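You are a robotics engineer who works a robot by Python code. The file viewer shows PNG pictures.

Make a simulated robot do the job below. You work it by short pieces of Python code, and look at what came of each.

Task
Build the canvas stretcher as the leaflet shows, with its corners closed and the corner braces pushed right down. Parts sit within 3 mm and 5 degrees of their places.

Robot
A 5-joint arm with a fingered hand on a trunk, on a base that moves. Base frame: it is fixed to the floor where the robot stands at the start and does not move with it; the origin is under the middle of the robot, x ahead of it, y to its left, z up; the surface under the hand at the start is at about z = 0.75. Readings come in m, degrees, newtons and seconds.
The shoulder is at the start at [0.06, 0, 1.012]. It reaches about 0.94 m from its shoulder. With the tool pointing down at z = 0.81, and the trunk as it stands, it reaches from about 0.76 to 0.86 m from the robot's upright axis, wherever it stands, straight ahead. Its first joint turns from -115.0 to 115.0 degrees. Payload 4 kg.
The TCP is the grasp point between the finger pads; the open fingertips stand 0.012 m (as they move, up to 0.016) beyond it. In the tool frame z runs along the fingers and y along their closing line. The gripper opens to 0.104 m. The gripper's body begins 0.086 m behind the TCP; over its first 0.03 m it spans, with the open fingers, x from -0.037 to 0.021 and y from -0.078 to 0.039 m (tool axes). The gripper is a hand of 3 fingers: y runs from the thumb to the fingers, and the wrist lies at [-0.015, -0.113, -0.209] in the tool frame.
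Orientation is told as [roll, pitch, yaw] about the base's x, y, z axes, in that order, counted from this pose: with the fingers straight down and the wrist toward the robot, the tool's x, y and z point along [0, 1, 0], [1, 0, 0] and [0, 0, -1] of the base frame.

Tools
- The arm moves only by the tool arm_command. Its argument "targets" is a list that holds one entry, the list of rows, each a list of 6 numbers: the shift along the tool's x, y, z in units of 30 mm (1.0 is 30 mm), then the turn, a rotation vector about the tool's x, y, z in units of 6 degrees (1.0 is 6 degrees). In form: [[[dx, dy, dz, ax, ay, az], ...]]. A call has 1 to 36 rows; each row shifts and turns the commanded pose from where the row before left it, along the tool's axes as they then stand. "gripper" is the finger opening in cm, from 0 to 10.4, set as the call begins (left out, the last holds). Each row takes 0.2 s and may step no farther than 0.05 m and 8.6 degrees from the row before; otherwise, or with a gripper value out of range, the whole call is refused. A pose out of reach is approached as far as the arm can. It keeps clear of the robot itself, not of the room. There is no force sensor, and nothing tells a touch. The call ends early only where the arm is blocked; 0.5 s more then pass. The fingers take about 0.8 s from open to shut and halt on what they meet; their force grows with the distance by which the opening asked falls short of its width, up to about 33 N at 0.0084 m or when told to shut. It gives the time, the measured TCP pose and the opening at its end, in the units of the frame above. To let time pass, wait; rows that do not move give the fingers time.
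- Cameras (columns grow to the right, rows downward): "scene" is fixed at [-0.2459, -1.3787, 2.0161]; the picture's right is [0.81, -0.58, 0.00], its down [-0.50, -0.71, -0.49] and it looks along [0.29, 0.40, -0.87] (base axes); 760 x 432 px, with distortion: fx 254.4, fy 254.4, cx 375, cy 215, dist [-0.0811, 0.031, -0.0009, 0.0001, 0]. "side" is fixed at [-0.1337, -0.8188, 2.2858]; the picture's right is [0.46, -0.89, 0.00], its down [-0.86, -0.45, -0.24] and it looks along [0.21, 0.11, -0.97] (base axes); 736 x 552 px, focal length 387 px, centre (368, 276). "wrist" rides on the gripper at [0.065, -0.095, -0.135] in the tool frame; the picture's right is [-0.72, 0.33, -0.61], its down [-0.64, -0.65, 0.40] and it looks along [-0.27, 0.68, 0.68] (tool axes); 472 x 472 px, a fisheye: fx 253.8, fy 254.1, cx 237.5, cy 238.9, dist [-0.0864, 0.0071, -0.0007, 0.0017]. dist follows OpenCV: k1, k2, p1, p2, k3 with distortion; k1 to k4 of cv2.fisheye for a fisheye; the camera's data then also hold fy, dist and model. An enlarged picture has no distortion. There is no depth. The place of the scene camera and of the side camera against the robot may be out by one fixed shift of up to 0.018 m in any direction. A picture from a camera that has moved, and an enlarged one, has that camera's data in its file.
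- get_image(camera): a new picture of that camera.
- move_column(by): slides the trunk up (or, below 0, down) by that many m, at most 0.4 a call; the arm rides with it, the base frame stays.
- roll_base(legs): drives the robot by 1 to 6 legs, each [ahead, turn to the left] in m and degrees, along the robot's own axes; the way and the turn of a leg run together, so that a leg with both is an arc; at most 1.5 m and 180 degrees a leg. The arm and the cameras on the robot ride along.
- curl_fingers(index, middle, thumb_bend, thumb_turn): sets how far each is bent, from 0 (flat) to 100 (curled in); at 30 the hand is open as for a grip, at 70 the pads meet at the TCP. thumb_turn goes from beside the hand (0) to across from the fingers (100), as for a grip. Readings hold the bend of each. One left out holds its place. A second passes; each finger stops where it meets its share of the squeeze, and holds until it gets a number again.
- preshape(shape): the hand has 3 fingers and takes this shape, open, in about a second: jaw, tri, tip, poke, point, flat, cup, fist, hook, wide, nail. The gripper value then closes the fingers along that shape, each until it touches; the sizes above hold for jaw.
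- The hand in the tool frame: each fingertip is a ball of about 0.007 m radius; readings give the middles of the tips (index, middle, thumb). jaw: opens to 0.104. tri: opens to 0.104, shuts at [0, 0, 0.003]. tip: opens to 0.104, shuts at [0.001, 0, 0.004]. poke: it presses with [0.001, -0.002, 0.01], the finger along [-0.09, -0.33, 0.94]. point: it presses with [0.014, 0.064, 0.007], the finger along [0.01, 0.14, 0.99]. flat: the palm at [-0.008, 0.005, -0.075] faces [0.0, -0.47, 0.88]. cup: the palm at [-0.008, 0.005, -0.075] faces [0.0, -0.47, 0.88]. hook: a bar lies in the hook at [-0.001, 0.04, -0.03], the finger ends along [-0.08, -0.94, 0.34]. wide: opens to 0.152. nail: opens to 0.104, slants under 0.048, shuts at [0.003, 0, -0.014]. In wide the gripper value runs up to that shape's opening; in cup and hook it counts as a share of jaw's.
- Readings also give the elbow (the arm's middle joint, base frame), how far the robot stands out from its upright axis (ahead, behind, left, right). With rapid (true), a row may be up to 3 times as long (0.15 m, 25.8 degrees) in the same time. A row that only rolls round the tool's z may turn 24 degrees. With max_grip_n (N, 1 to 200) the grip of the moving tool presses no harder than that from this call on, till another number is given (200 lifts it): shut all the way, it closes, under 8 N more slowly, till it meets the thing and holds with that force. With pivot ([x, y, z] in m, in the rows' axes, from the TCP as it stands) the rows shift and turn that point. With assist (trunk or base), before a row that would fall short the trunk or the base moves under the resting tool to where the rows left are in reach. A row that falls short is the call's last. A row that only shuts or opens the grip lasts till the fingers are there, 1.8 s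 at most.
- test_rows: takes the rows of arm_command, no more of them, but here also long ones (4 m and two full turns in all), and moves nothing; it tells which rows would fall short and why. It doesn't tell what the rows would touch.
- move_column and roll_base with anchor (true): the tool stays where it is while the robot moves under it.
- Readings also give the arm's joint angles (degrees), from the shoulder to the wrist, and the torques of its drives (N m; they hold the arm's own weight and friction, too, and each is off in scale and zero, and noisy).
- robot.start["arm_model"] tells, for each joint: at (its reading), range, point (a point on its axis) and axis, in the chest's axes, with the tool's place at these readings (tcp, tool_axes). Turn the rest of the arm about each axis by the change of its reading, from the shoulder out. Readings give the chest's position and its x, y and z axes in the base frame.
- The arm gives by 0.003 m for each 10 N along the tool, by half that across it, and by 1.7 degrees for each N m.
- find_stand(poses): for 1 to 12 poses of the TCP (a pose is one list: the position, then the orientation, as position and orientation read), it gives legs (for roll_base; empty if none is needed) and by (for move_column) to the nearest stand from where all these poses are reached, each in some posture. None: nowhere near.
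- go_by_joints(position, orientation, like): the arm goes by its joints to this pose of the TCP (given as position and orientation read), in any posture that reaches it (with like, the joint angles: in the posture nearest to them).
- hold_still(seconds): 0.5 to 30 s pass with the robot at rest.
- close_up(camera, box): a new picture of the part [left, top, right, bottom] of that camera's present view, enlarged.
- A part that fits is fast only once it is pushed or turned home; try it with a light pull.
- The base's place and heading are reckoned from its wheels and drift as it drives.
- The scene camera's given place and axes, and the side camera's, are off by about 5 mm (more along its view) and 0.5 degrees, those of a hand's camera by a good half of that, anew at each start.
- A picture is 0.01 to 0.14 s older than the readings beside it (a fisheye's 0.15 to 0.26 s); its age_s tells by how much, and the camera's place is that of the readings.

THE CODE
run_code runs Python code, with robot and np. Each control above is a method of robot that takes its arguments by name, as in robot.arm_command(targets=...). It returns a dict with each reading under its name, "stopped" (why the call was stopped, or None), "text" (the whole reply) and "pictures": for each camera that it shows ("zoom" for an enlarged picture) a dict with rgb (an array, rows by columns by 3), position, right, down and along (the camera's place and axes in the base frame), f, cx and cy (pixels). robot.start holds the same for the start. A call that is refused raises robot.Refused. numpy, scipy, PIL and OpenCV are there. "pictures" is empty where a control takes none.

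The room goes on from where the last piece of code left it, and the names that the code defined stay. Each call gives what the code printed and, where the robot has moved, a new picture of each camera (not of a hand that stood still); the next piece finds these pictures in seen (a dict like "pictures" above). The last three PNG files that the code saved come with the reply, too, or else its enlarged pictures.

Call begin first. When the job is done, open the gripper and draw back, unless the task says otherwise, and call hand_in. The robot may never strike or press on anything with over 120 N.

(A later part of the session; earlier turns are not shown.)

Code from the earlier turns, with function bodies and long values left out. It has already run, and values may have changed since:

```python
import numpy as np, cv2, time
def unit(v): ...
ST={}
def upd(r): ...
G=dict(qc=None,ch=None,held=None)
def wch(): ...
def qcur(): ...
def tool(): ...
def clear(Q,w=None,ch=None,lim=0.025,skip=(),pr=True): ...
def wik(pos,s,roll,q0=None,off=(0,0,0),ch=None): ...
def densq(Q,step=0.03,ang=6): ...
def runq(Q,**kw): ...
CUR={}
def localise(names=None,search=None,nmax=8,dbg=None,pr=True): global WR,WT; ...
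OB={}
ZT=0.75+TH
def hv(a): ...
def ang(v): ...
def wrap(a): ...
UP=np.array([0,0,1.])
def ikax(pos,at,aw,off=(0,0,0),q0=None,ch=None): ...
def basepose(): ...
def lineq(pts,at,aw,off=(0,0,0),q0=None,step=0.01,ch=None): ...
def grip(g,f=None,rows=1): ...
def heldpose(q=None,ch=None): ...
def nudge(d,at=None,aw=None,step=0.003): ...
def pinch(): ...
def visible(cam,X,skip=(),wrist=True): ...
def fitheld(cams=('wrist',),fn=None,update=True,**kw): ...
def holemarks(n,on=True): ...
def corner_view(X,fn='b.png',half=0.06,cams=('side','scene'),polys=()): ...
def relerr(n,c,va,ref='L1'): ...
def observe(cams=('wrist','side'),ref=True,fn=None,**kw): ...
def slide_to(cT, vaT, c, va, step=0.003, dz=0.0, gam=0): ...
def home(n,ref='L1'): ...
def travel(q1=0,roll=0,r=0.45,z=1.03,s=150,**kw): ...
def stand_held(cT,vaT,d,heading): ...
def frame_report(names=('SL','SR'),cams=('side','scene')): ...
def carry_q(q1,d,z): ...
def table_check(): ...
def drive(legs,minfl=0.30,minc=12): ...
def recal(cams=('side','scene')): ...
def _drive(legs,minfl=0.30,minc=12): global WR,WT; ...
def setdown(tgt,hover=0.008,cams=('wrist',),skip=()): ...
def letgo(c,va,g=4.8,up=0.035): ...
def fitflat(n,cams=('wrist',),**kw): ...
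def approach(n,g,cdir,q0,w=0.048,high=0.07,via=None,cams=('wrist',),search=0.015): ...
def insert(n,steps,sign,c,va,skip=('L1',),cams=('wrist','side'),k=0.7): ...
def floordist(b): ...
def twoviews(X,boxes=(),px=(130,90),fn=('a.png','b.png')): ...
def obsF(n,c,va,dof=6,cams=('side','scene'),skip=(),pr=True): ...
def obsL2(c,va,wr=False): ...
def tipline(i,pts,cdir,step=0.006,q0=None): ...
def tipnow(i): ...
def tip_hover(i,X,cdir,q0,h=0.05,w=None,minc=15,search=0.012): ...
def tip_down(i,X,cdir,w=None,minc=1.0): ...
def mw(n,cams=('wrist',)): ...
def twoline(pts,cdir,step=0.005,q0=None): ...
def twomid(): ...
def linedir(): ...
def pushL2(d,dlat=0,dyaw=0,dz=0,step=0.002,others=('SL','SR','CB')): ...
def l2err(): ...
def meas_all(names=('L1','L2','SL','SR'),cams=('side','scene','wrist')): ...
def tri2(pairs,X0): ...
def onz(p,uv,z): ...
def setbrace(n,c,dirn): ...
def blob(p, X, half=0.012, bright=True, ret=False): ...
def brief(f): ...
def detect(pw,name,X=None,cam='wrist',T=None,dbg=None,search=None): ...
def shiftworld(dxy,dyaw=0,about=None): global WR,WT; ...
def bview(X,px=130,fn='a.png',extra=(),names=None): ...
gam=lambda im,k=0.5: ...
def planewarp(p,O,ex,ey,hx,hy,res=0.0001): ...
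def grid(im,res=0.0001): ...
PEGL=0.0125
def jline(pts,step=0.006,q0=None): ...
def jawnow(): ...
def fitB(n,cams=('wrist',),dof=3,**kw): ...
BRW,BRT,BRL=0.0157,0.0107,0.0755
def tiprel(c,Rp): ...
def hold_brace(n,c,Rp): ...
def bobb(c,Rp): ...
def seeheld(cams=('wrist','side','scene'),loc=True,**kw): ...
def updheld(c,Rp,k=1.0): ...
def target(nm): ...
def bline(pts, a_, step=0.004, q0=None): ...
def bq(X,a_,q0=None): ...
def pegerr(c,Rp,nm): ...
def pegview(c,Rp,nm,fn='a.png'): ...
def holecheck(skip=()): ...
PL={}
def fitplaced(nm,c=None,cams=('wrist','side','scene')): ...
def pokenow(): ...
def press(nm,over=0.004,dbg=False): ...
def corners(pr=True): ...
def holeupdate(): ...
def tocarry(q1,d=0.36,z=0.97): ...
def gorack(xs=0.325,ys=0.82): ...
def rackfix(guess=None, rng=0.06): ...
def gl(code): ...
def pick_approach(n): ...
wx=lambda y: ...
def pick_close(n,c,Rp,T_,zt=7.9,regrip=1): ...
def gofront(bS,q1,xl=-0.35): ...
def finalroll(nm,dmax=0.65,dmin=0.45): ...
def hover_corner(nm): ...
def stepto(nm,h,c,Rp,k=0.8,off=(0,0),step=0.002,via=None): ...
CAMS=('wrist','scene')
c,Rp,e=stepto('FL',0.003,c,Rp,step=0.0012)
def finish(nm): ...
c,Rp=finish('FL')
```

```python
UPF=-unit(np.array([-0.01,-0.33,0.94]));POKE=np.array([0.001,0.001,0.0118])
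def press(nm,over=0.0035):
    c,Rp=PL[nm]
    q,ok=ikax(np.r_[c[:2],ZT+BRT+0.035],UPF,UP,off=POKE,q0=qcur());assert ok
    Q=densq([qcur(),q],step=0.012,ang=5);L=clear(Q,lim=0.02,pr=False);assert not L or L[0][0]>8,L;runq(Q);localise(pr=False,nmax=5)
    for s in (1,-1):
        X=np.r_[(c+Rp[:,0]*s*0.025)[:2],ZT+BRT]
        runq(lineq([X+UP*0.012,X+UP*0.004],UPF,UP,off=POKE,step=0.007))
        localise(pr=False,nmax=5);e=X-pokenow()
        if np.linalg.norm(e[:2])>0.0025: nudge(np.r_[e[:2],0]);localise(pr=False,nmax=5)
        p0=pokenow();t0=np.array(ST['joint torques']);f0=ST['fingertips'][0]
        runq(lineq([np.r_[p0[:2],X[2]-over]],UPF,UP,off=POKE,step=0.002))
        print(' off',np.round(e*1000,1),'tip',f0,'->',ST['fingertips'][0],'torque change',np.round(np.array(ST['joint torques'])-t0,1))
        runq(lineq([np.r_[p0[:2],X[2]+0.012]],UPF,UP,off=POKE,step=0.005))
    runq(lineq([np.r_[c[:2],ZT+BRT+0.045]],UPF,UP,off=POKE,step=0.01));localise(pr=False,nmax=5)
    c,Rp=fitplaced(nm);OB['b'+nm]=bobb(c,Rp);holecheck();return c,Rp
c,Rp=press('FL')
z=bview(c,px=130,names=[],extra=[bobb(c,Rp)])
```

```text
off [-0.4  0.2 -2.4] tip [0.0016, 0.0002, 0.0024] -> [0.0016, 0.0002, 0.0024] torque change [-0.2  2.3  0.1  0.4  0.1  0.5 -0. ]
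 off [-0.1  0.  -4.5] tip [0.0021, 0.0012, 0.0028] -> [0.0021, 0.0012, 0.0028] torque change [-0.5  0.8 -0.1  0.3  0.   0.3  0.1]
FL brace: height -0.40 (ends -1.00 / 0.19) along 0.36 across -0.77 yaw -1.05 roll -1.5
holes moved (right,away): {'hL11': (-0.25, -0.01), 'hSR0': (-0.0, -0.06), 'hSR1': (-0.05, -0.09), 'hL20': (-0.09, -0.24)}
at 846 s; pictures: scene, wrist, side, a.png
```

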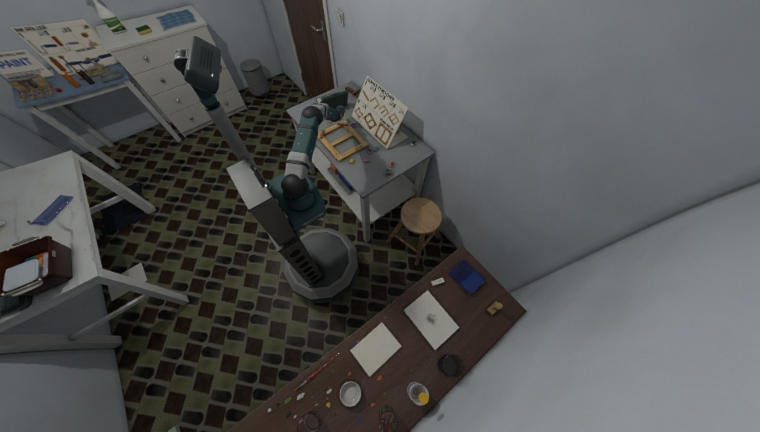

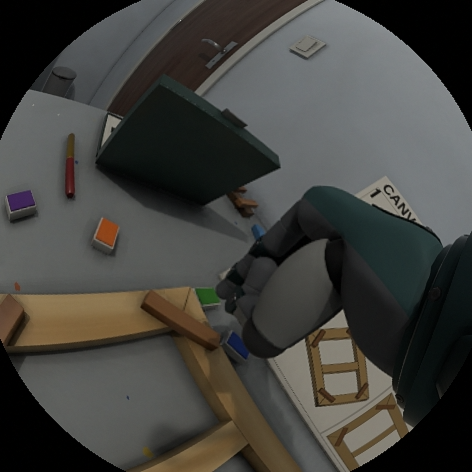

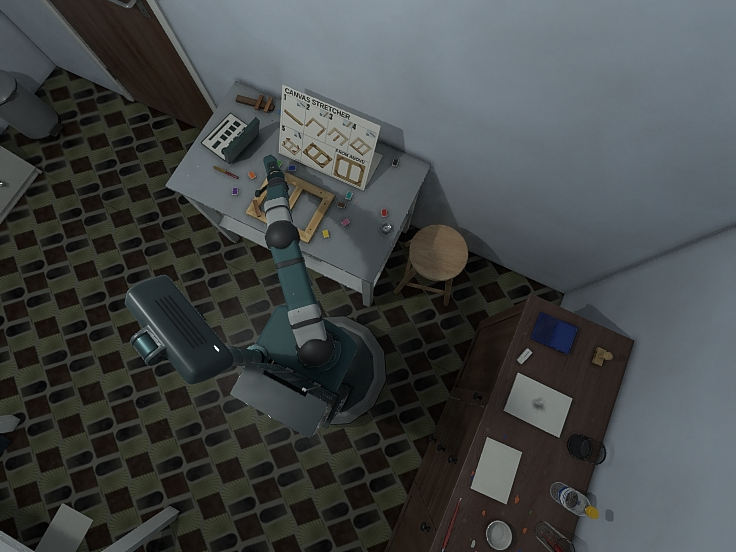

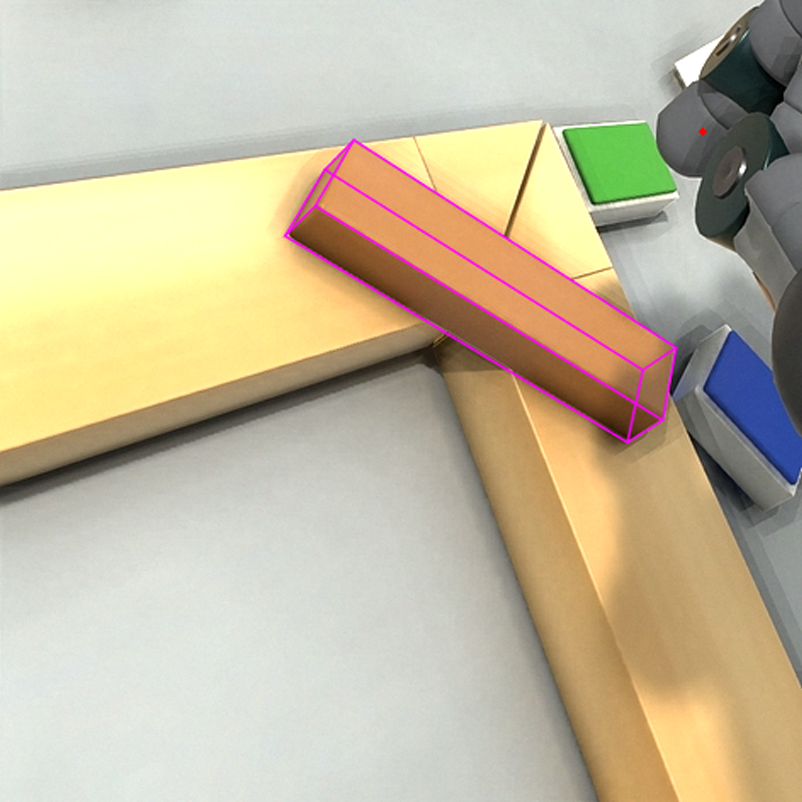

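```python
c,Rp=press('FL',over=0.007)
z=bview(c,px=130,names=[],extra=[bobb(c,Rp)])
```

```text
off [-0.2  0.2 -4.2] tip [0.0021, 0.0012, 0.0028] -> [0.0012, -0.0001, 0.0028] torque change [-0.1  5.5 -0.8  2.8 -0.1  1.2  0. ]
 off [-0.4  0.6 -3.7] tip [0.003, -0.0007, 0.0028] -> [0.0021, -0.002, 0.0021] torque change [-0.5  6.1  0.7  2.9  0.   1.3 -0.2]
FL brace: height -0.42 (ends -1.10 / 0.26) along 0.53 across -0.62 yaw -1.32 roll -1.6
holes moved (right,away): {'hL11': (-0.21, -0.02), 'hSR0': (-0.01, -0.06), 'hSR1': (-0.05, -0.09), 'hL20': (-0.13, -0.18)}
at 860 s; pictures: scene, wrist, side, a.png
```

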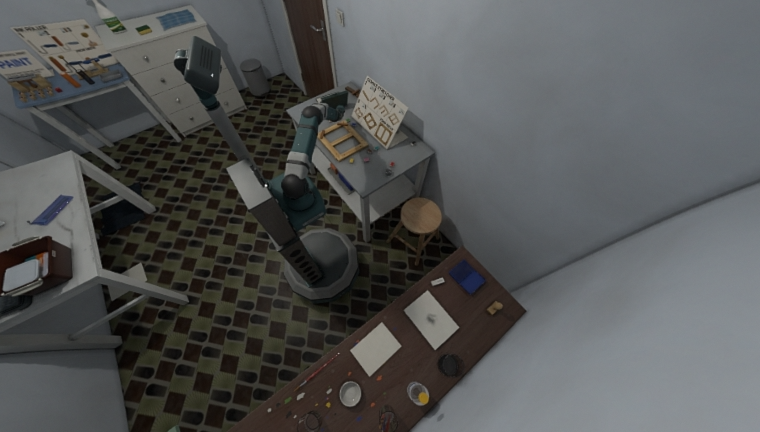

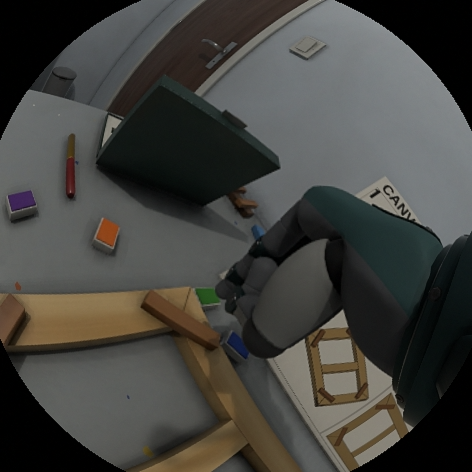

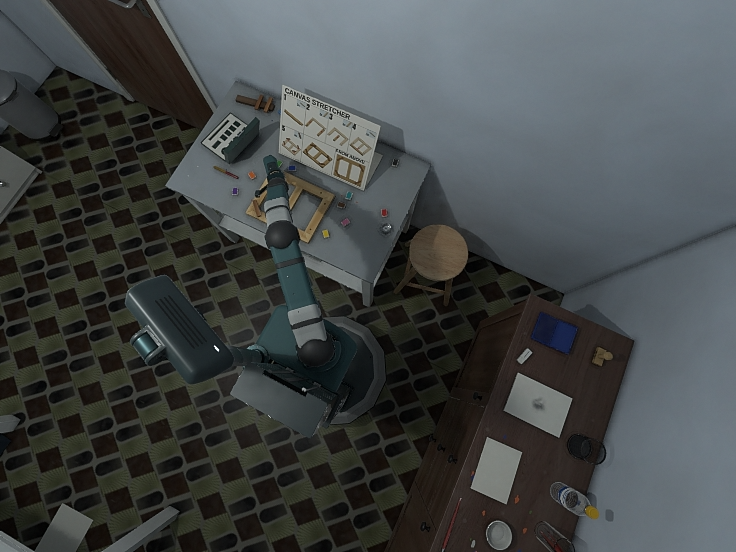

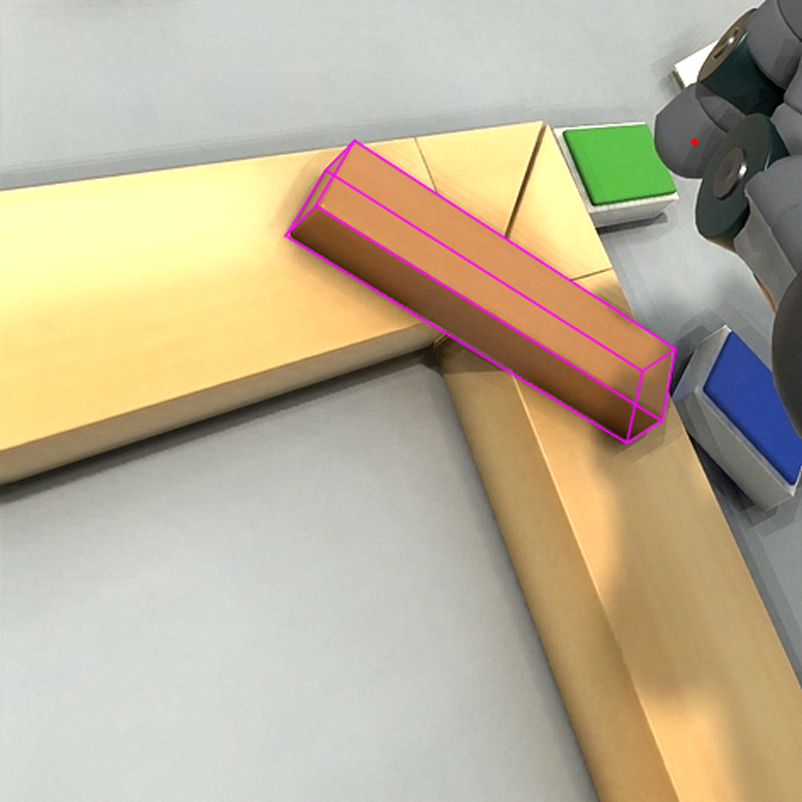

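```python
def toback(ys=0.80,xs=0.325,xl=-0.35):
    runq(lineq([pokenow()+UP*0.04],UPF,UP,off=POKE,step=0.014))
    upd(robot.preshape(shape='jaw'));grip(2.8,7)
    q,ok=wik(np.r_[CUR['p'][:2],0.93],142,0);qc=None
    c_,C_=wch();q1=qcur()[0]
    pos=c_+C_@np.array([0.06+0.45*np.cos(np.radians(q1)),-0.45*np.sin(np.radians(q1)),0]);pos[2]=1.0
    qT,ok=wik(pos,146,0);assert ok
    Q=densq([qcur(),qT],step=0.028,ang=7);L=clear(Q,lim=0.04);assert not L or L[0][0]>20;runq(Q)
    b=basepose();legs=[]
    if abs(wrap(b[2]))<30 and b[0]>xl+0.03: legs.append([float((xl-b[0])/np.cos(np.radians(b[2]))),0])
    legs.append([0,float(wrap(-90-b[2]))]);drive(legs)
    b=basepose()
    if b[1]<0.1:
        drive([[float(b[1]-0.3),0]]);localise(search=0.035,nmax=6,pr=False);b=basepose();print(b)
    legs=[]
    if abs(wrap(b[2]+90))>2: legs.append([0,float(wrap(-90-b[2]))]);b[2]=-90
    drive(legs+[[float(b[1]-ys),0]])
    q=qcur().copy();q[0]=70;Q=densq([qcur(),q],step=0.04,ang=8);clear(Q,lim=0.08);runq(Q)
    b=basepose();drive([[0,float(wrap(-b[2]))],[float(xs-b[0]),0]])
    localise(pr=False);print(basepose())
toback(0.79)
holeupdate()
rackfix();print(basepose())
z=bview(np.array([0.66,0.19,0.76]),px=200)
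```

```text
grip 0.0292 [[0.0055, 0.0209, 0.004], [-0.0113, 0.0212, 0.0044], [0.0002, -0.021, 0.0029]] [60.0, 59.0, 58.0, 100.0]
clear: []
end [ -0.35    -0.6543 -90.    ] floor {'legR': 0.401} arm []
odometry [ -0.3545  -0.6548 -91.1089] taken [ -0.3523  -0.6546 -90.5545]
end [ -0.343    0.3    -90.5545] floor {} arm []
odometry [ -0.3375   0.2804 -90.7492] taken [ -0.3403   0.2902 -90.6518]
[ -0.3271   0.2834 -92.0227]
end [ -0.3271   0.79   -90.    ] floor {} arm []
odometry [ -0.33     0.7884 -90.0274] taken [ -0.3286   0.7892 -90.0137]
clear: []
end [0.325  0.7894 0.    ] floor {} arm []
odometry [ 0.3178  0.7666 -1.7455] taken [ 0.3214  0.778  -0.8727]
LOCALISE: too few []
[ 0.3209  0.7785 -0.9017]
holes moved (right,away): {'hL11': (-0.25, -0.15, 2), 'hSR0': (-0.05, -0.17, 2), 'hSR1': (-0.09, -0.16, 2), 'hL20': (-0.12, -0.15, 2)}
  FR short bar out 0.47, long bar out -0.44, hole spacing 53.69
  NR short bar out -0.39, long bar out 0.09, hole spacing 53.46
spots found at [-0.0068 -0.0096  0.    ] score 3.364152
loc shift mm [ 0.   0.  -0.3] deg [ 0.01 -0.05 -0.01] {'w1': 0.05, 'w2': 0.01, 'w3': 0.04, 'b4': 0.06}
tool [0.5463 0.3643 1.0028] [ -0.32   3.03 -70.53] model tilt err [-0.15 -0.07 -0.02]
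[ 0.3256  0.7869 -0.7025]
at 896 s; pictures: scene, wrist, side, a.png
```

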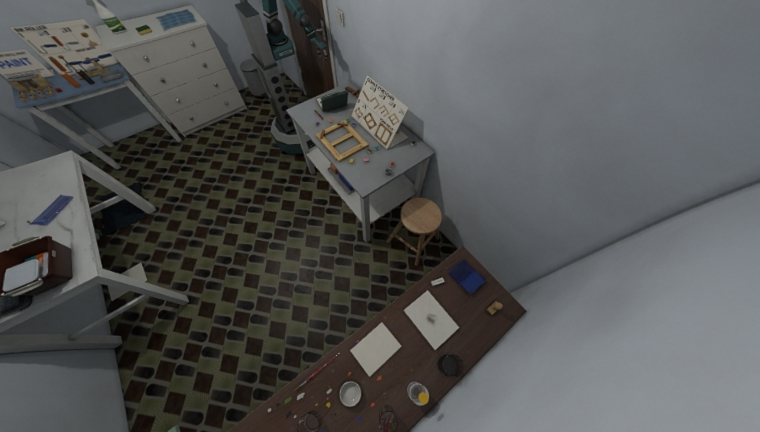

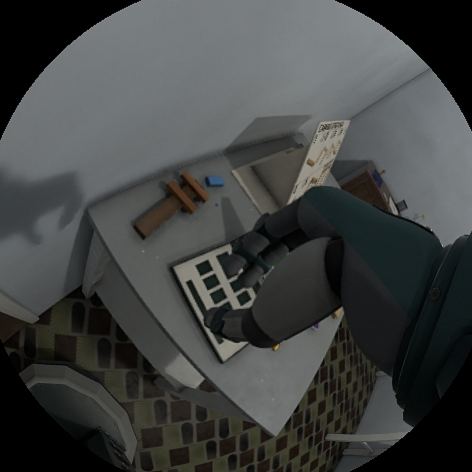

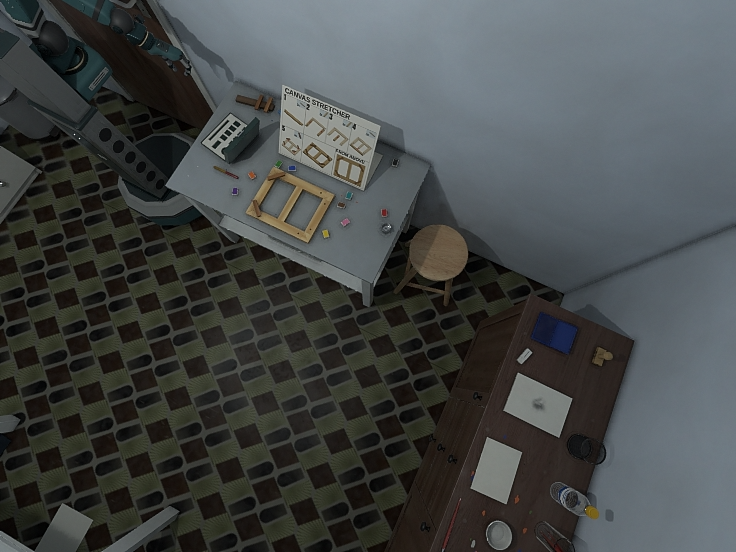

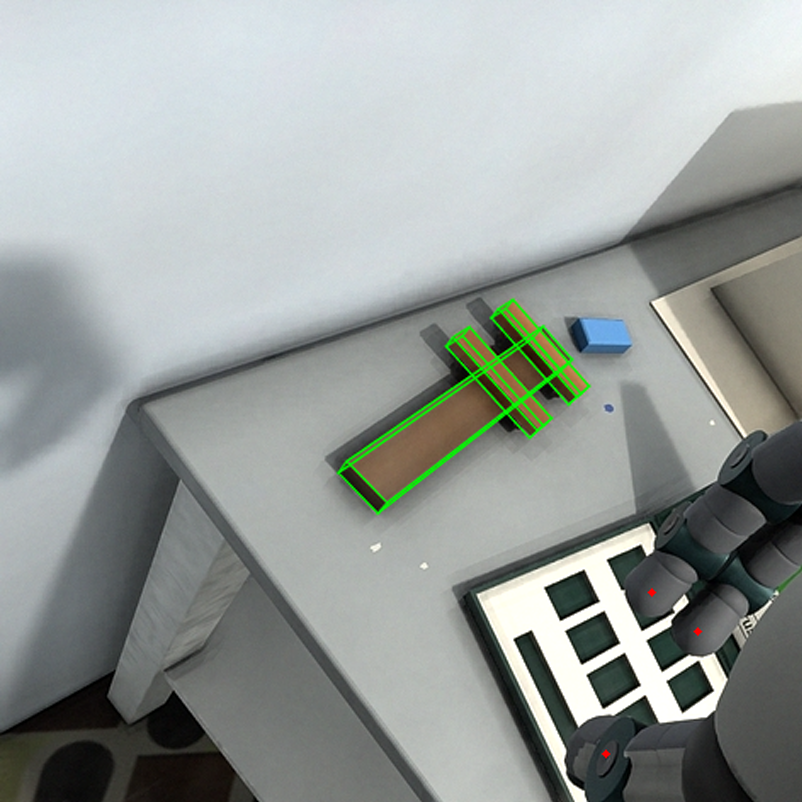

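```python
T_,c,Rp=pick_approach('B3')
z=bview(c,px=150)
```

```text
[64.6774 56.4483 80.579   4.8041  2.4113] True c -67.30918674519474
clear: [(33.2, 'B3', 'thumb', 18), (33.8, 'B3', 'index', 18), (34.2, 'B4', 'middle', 18), (35.1, 'B3', 'middle', 18), (35.5, 'B4', 'index', 18)]
loc shift mm [-0.3 -0.  -1.3] deg [ 0.01 -0.02  0.08] {'w1': 0.02, 'w2': 0.02}
tool [0.6901 0.1646 0.8182] [  1.54  -0.96 -67.28] model tilt err [ 0.19  0.02 -0.07]
fit B3 [0.6878 0.164  0.7655] va 100.76 pitch(u down) 0.00 roll(v up) 0.00 n 405 inl 0.94
clear: [(5.0, 'B4', 'middle', 9), (6.0, 'B3', 'index', 9), (6.1, 'rack', 'thumb', 9), (7.4, 'B3', 'thumb', 9), (7.6, 'rack', 'index', 9), (7.7, 'rack', 'middle', 9), (9.4, 'B3', 'middle', 9), (9.6, 'B4', 'index', 9)]
fit B3 [0.6876 0.1643 0.7655] va 101.18 pitch(u down) 0.00 roll(v up) 0.00 n 213 inl 0.86
tips in brace frame (along, across, up): [[11.3, -19.0, 13.4], [-5.1, -22.7, 12.5], [-2.9, 22.1, 13.5]]
at 904 s; pictures: scene, wrist, side, a.png
```

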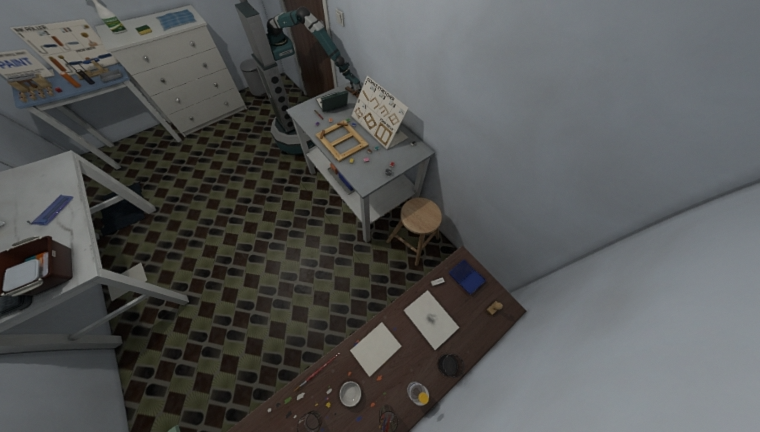

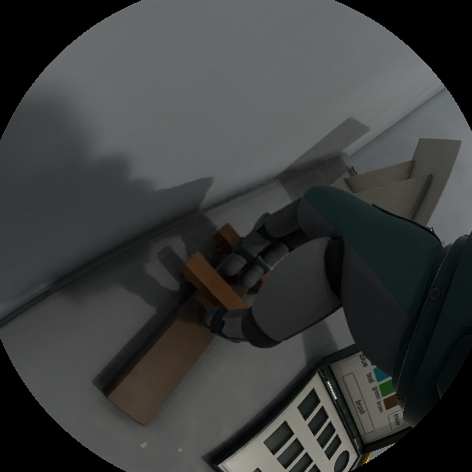

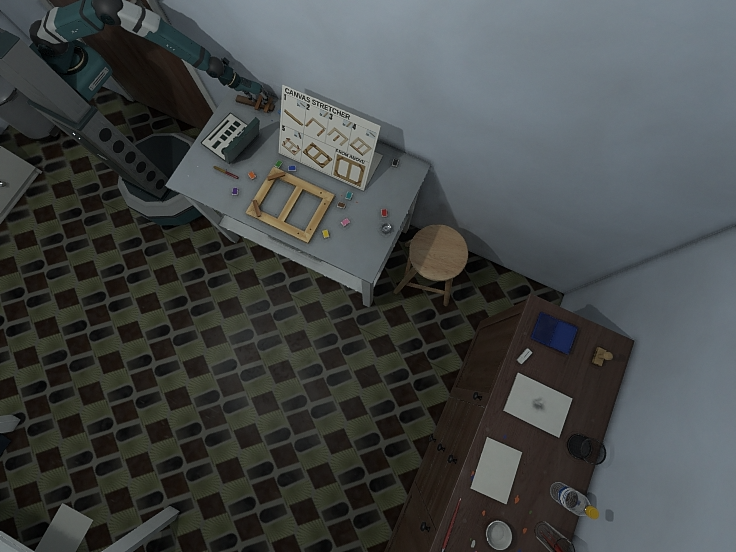

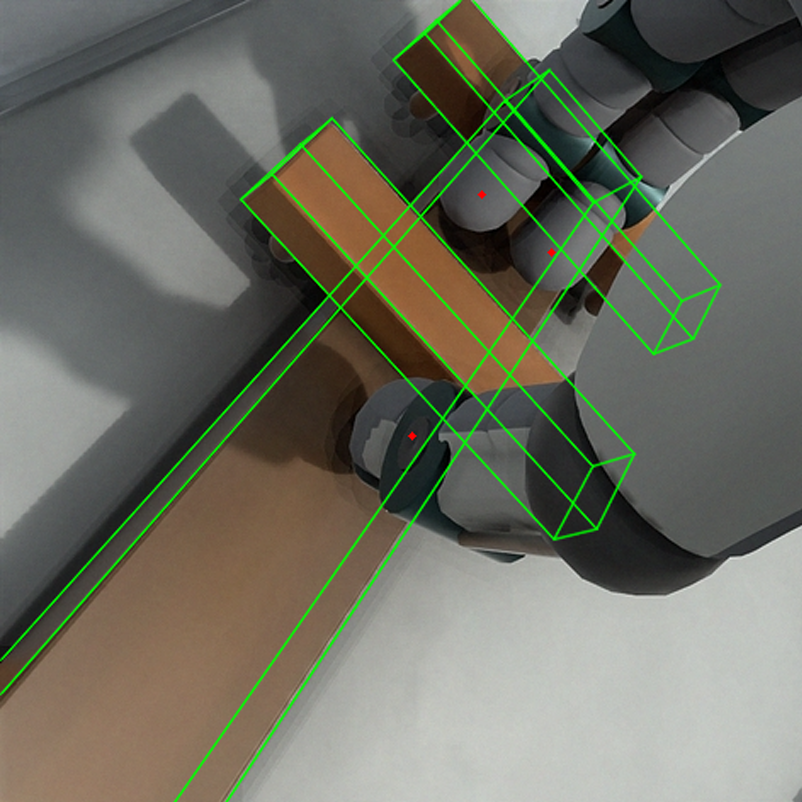

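```python
def pick_lift(n,c,Rp):
    hold_brace(n,c,Rp)
    runq(jline([jawnow()+UP*0.004,jawnow()+UP*0.03],step=0.004))
    c,Rp=seeheld();tiprel(c,Rp);updheld(c,Rp,0.8);print(ST['gripper_width'],'skew',wrap(ang(Rp[:,0])-ang(tool()[1][:,1])-90));return c,Rp
c,Rp=pick_close('B3',c,Rp,T_,zt=8.4,regrip=1)
c,Rp=pick_lift('B3',c,Rp)
for nm in ('FR','NR'):
    cT,aT=target(nm)
    for d in (0.55,0.64):
        bS,p_,R_=stand_held(cT,aT+90,d,0);print(nm,d,bS,floordist(bS))
z=bview(c,px=150,names=['B4','rack'],extra=[bobb(c,Rp)])
```

```text
tips in brace frame (along, across, up): [[11.3, -19.1, 8.5], [-5.1, -22.8, 7.7], [-2.9, 22.0, 8.8]]
   torques [-0.95, -20.26, 0.58, -4.65, 0.1, -0.58, 0.05]
grip 0.0132 [[0.0059, 0.0118, 0.0044], [-0.0113, 0.011, 0.0039], [0.0009, -0.0159, 0.0031]] [66.0, 67.0, 64.0, 100.0]
grip 0.0204 [[0.0059, 0.0172, 0.0038], [-0.0116, 0.0155, 0.0042], [0.0003, -0.0197, 0.0027]] [63.0, 64.0, 61.0, 100.0]
grip 0.0124 [[0.0063, 0.0121, 0.0034], [-0.0106, 0.0119, 0.0036], [0.0001, -0.0156, 0.0025]] [66.0, 67.0, 64.0, 100.0]
fit B3 [0.6867 0.1655 0.7651] va 110.16 pitch(u down) 0.44 roll(v up) -1.37 n 247 inl 0.96
tips in brace frame (along, across, up): [[8.9, -13.4, 9.0], [-8.5, -12.8, 7.5], [1.4, 14.0, 9.9]]
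skew in hand -2.7329779067825086
fit B3 [0.6871 0.1652 0.7955] va 109.90 pitch(u down) -0.72 roll(v up) 0.22 n 248 inl 0.94
   change in hand: mm [ 0.12  0.04 -0.38] deg [ 1.74 -1.05 -0.1 ]
tips in brace frame (along, across, up): [[9.0, -13.1, 9.7], [-8.5, -12.6, 8.4], [1.4, 14.3, 9.9]]
0.0107 skew -2.824610985443144
FR 0.55 [-0.1751  0.0878  0.    ] [('legL', 0.387), ('under', 0.457), ('legR', 0.793)]
FR 0.64 [-0.2448  0.1447  0.    ] [('legL', 0.43), ('under', 0.525), ('legR', 0.877)]
NR 0.55 [-0.2281 -0.8497  0.    ] [('dresser', 0.433), ('legR', 0.463), ('st1', 0.573)]
NR 0.64 [-0.2852 -0.9193  0.    ] [('dresser', 0.366), ('legR', 0.545), ('st1', 0.642)]
at 911 s; pictures: scene, wrist, side, a.png
```

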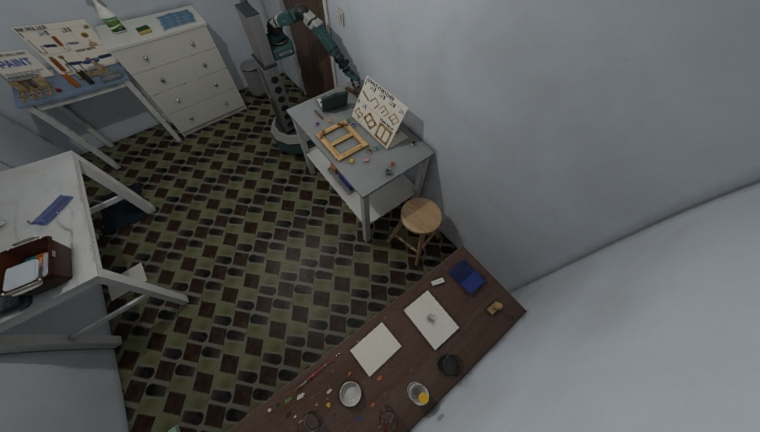

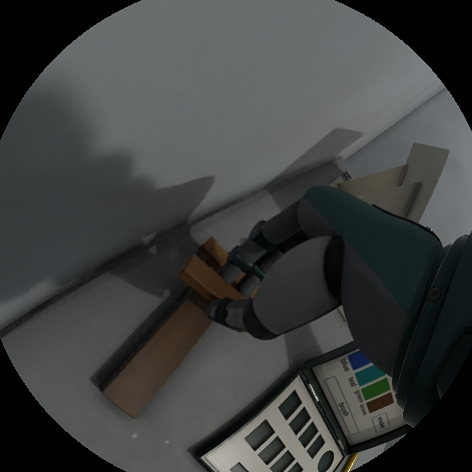

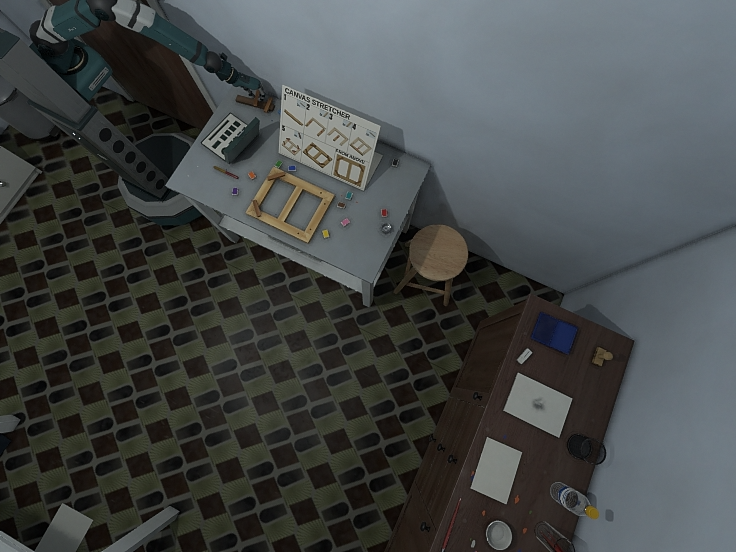

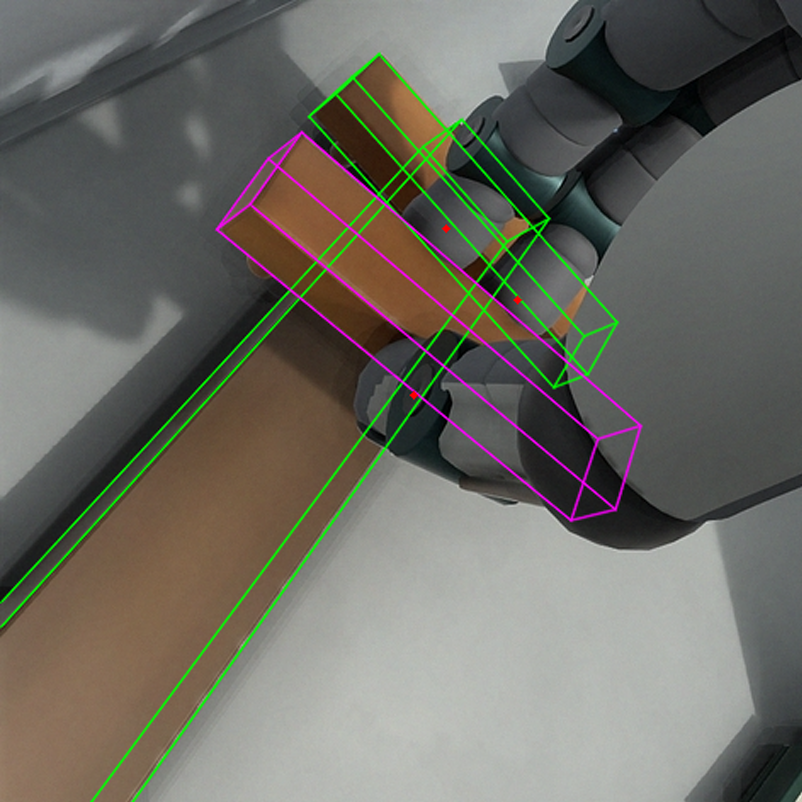

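```python
cT,aT=target('FR');bS,p_,R_=stand_held(cT,aT+90,0.62,0)
qc=carry_q(66,0.36,0.96)
Q=jline([jawnow()+UP*0.03],step=0.012);Q=list(Q)+list(densq([Q[-1],qc],step=0.025,ang=6))[1:]
L=clear(Q,lim=0.04);assert L[0][0]>8;runq(Q)
gofront(bS,36)
c,Rp=seeheld(loc=False);tiprel(c,Rp)
best=finalroll('FR')
z=bview(c,px=150,names=[],extra=[bobb(c,Rp)])
```

```text
clear: [(20.7, 'rack', 'held', 0), (29.7, 'B4', 'middle', 0), (31.4, 'rack', 'thumb', 0), (31.8, 'B4', 'held', 0), (31.9, 'B4', 'index', 0), (32.6, 'rack', 'index', 0), (32.7, 'rack', 'middle', 0), (33.2, 'table', 'held', 0)]
end [ -0.35     0.7933 -90.    ] floor {} arm []
odometry [ -0.3608   0.7911 -89.3516] taken [ -0.3554   0.7922 -89.6758]
clear: []
end [-0.3515  0.132  -0.    ] floor {} arm []
odometry [-0.3569  0.1168 -0.4098] taken [-0.3542  0.1244 -0.2049]
loc shift mm [-17.5  -7.6   0.1] deg [-0.02 -0.03 -0.11] {'purple': 0.07, 'orange': 0.09, 'sr': 0.03, 'sb1': 0.03, 'sb2': 0.07, 'hL20': 0.05}
tool [ 0.087  -0.1512  0.9576] [  1.66  -1.33 -38.18] model tilt err [ 0.   -0.08  0.01]
[-0.3696  0.1178 -0.3014] [-0.2293  0.132   0.    ] 0.0108
fit B3 [ 0.0856 -0.1519  0.945 ] va 140.13 pitch(u down) -0.82 roll(v up) -0.34 n 239 inl 0.91
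   change in hand: mm [ 0.47 -0.6   0.03] deg [ 0.04 -0.2   1.11]
tips in brace frame (along, across, up): [[8.3, -12.0, 9.2], [-9.5, -13.0, 8.4], [1.2, 14.8, 9.8]]
roll (np.float64(0.16), np.float64(0.028040014387571848), 0.406, array([38.9606, 61.5927, 73.028 ,  7.4413,  1.6657]))
at 932 s; pictures: scene, wrist, side, a.png
```

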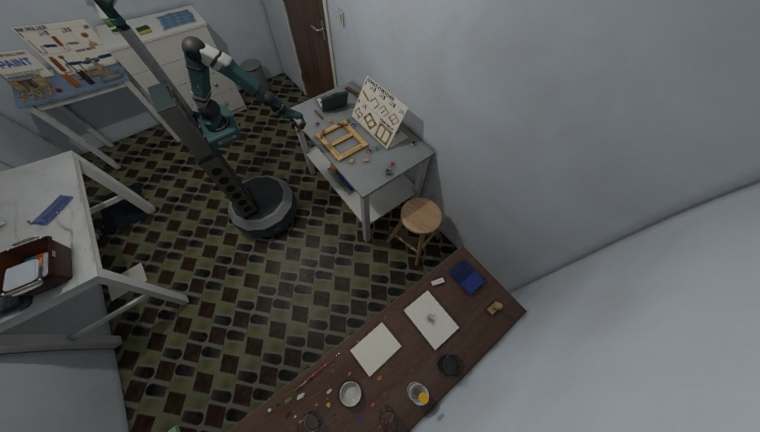

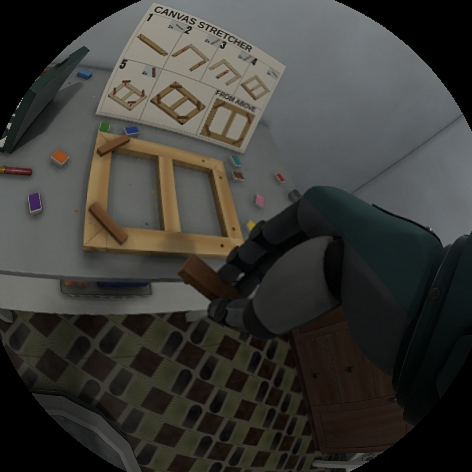

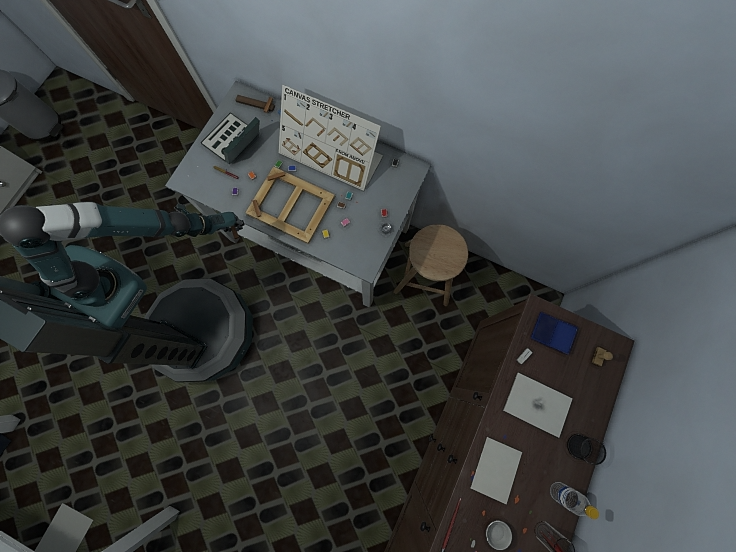

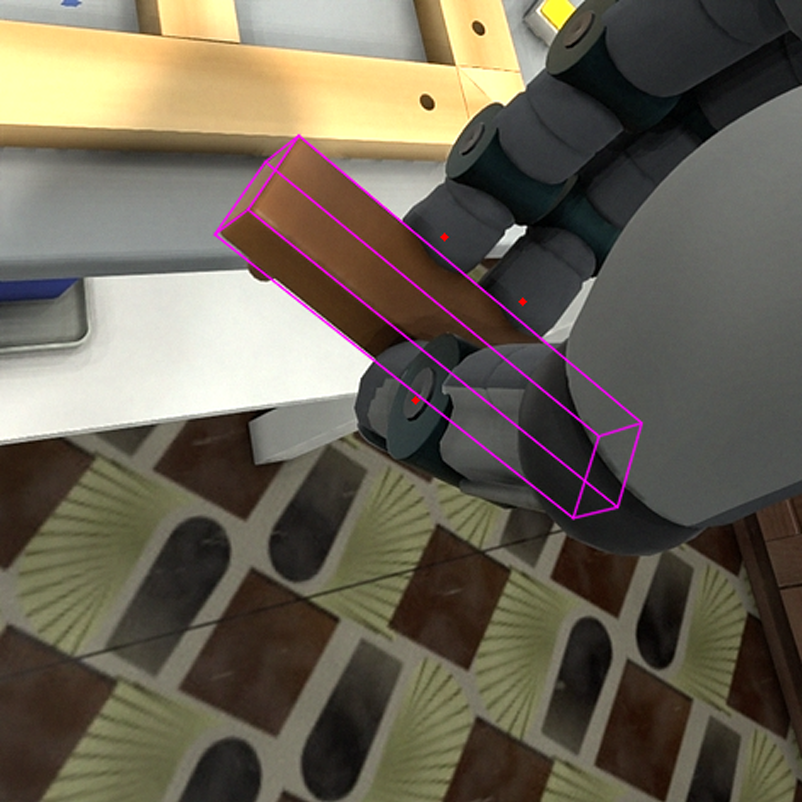

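```python
updheld(c,Rp,0.6);best=finalroll('FR')
drive([[float(best[0]),0]]);localise(search=0.015,nmax=6,pr=False);print(basepose())
CAMS=('wrist','side','scene')
c,Rp,e=hover_corner('FR')
c,Rp,e=stepto('FR',PEGL+0.003,c,Rp)
pegview(c,Rp,'FR')
twoviews(c,[bobb(c,Rp)],px=(45,35),fn=('b.png','c.png'))
```

```text
roll (np.float64(0.18), np.float64(0.18937864616317393), 0.387, array([39.9895, 59.279 , 77.9867,  4.7881,  1.2066]))
end [-0.1896  0.1168 -0.3014] floor {'legL': 0.387} arm []
odometry [-0.1877  0.117  -0.3483] taken [-0.1887  0.1169 -0.3248]
[-0.1872  0.1169 -0.3025]
  q [40.1106 54.3832 80.0151  7.6606  1.0516] True pitch 0.28
  q [40.1106 59.1309 78.474   4.454   1.0516] True pitch 0.28
clear: [(6.7, 'L1', 'held', 18), (7.9, 'SR', 'held', 18), (21.9, 'L1', 'index', 18), (21.9, 'SR', 'index', 18), (22.2, 'L1', 'middle', 18), (22.2, 'L1', 'thumb', 18), (22.2, 'SR', 'middle', 18), (22.8, 'SR', 'thumb', 18), (24.4, 'table', 'held', 18)]
fit B3 [ 0.4099 -0.3226  0.7868] va 136.54 pitch(u down) -0.22 roll(v up) 0.71 n 230 inl 0.93
   change in hand: mm [ 0.15 -0.31 -0.49] deg [ 0.68 -0.56 -0.02]
tips in brace frame (along, across, up): [[8.5, -11.8, 9.8], [-9.3, -12.9, 9.2], [1.2, 15.0, 10.2]]
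  peg tips vs holes (along, across, up) mm: [[-0.01, -0.37, 6.74], [-0.11, -0.32, 6.53]]  pitch -0.2 roll 0.7
0.0108
fit B3 [ 0.4091 -0.3223  0.7829] va 136.08 pitch(u down) 0.27 roll(v up) 1.77 n 232 inl 0.97
   change in hand: mm [ 0.03 -0.05  0.06] deg [ 1.82  0.43 -0.57]
  peg tips vs holes (along, across, up) mm: [[-0.38, 0.43, 2.54], [-0.48, 0.92, 2.79]]  pitch 0.3 roll 1.8
  width 0.0118 height 15.16
at 940 s; pictures: scene, wrist, side, a.png, b.png, c.png
```

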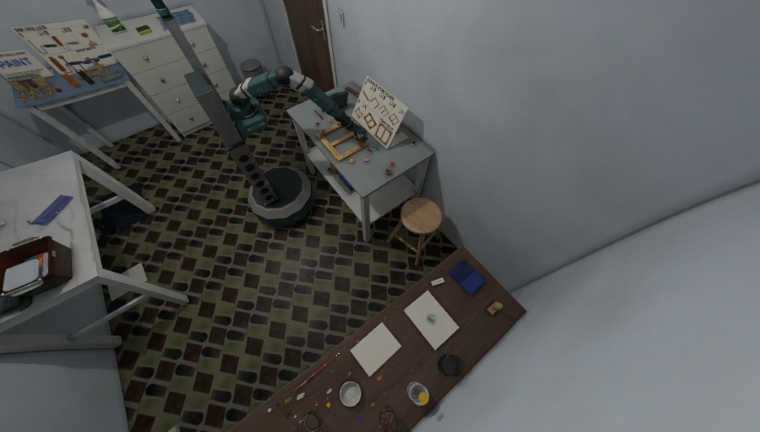

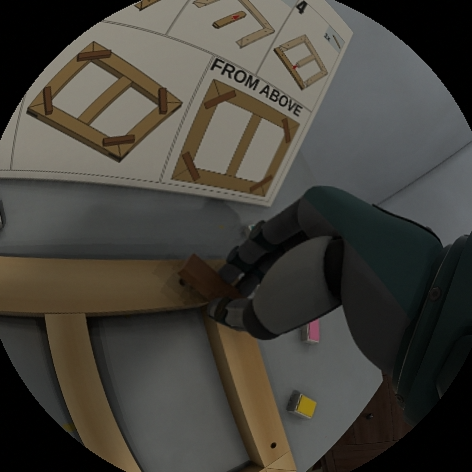

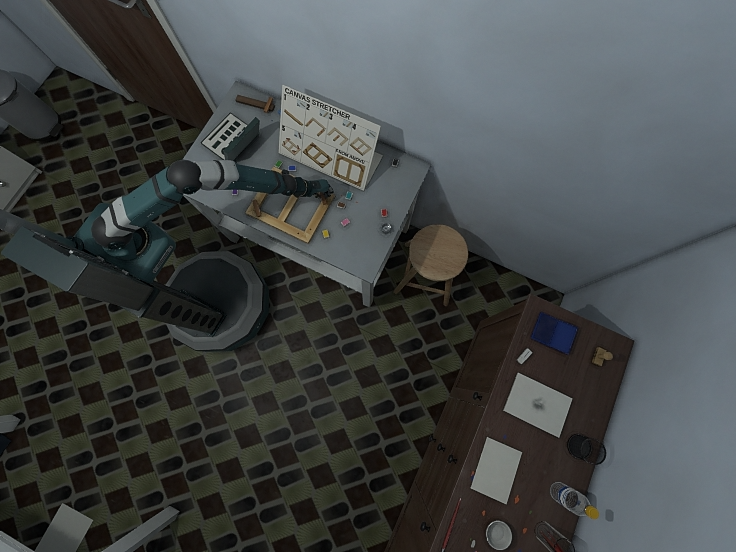

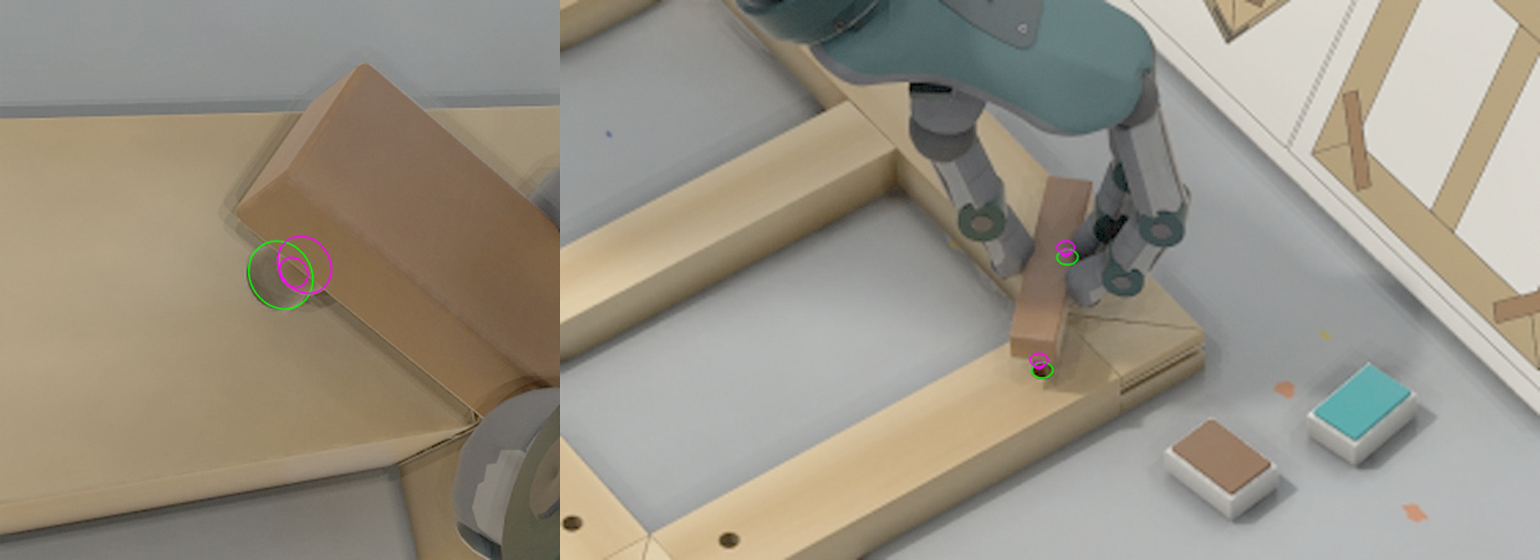

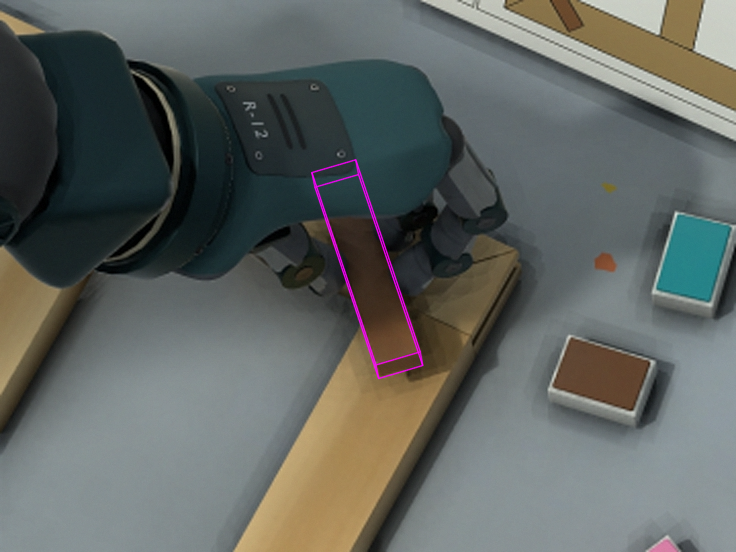

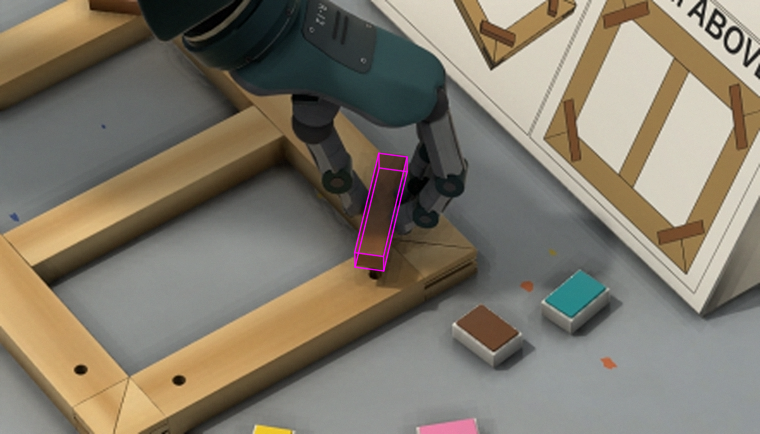

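```python
c,Rp,e=stepto('FR',PEGL-0.004,c,Rp,k=0.5,via=PEGL+0.0012,step=0.0012)
assert e[:,2].max()<-0.001
c,Rp,e=stepto('FR',0.003,c,Rp,k=0.5,step=0.0012)
holecheck()
pegview(c,Rp,'FR')
```

```text
fit B3 [ 0.4092 -0.3217  0.7751] va 136.27 pitch(u down) -1.24 roll(v up) 1.36 n 230 inl 0.88
   change in hand: mm [0.34 0.31 0.07] deg [ 1.5  -1.4  -0.13]
  peg tips vs holes (along, across, up) mm: [[0.46, 0.74, -4.52], [0.37, 1.05, -5.69]]  pitch -1.2 roll 1.4
  width 0.0116 height 7.39
fit B3 [ 0.41   -0.3225  0.7726] va 136.53 pitch(u down) -0.83 roll(v up) 0.90 n 230 inl 0.90
   change in hand: mm [0.04 0.17 0.03] deg [ 0.8  -0.25  0.16]
  peg tips vs holes (along, across, up) mm: [[0.38, -0.33, -7.25], [0.28, -0.27, -8.03]]  pitch -0.8 roll 0.9
  width 0.0116 height 4.86
holes moved (right,away): {'hSR1': (0.03, -0.07), 'hL20': (0.0, -0.06)}
at 944 s; pictures: scene, wrist, side, a.png
```

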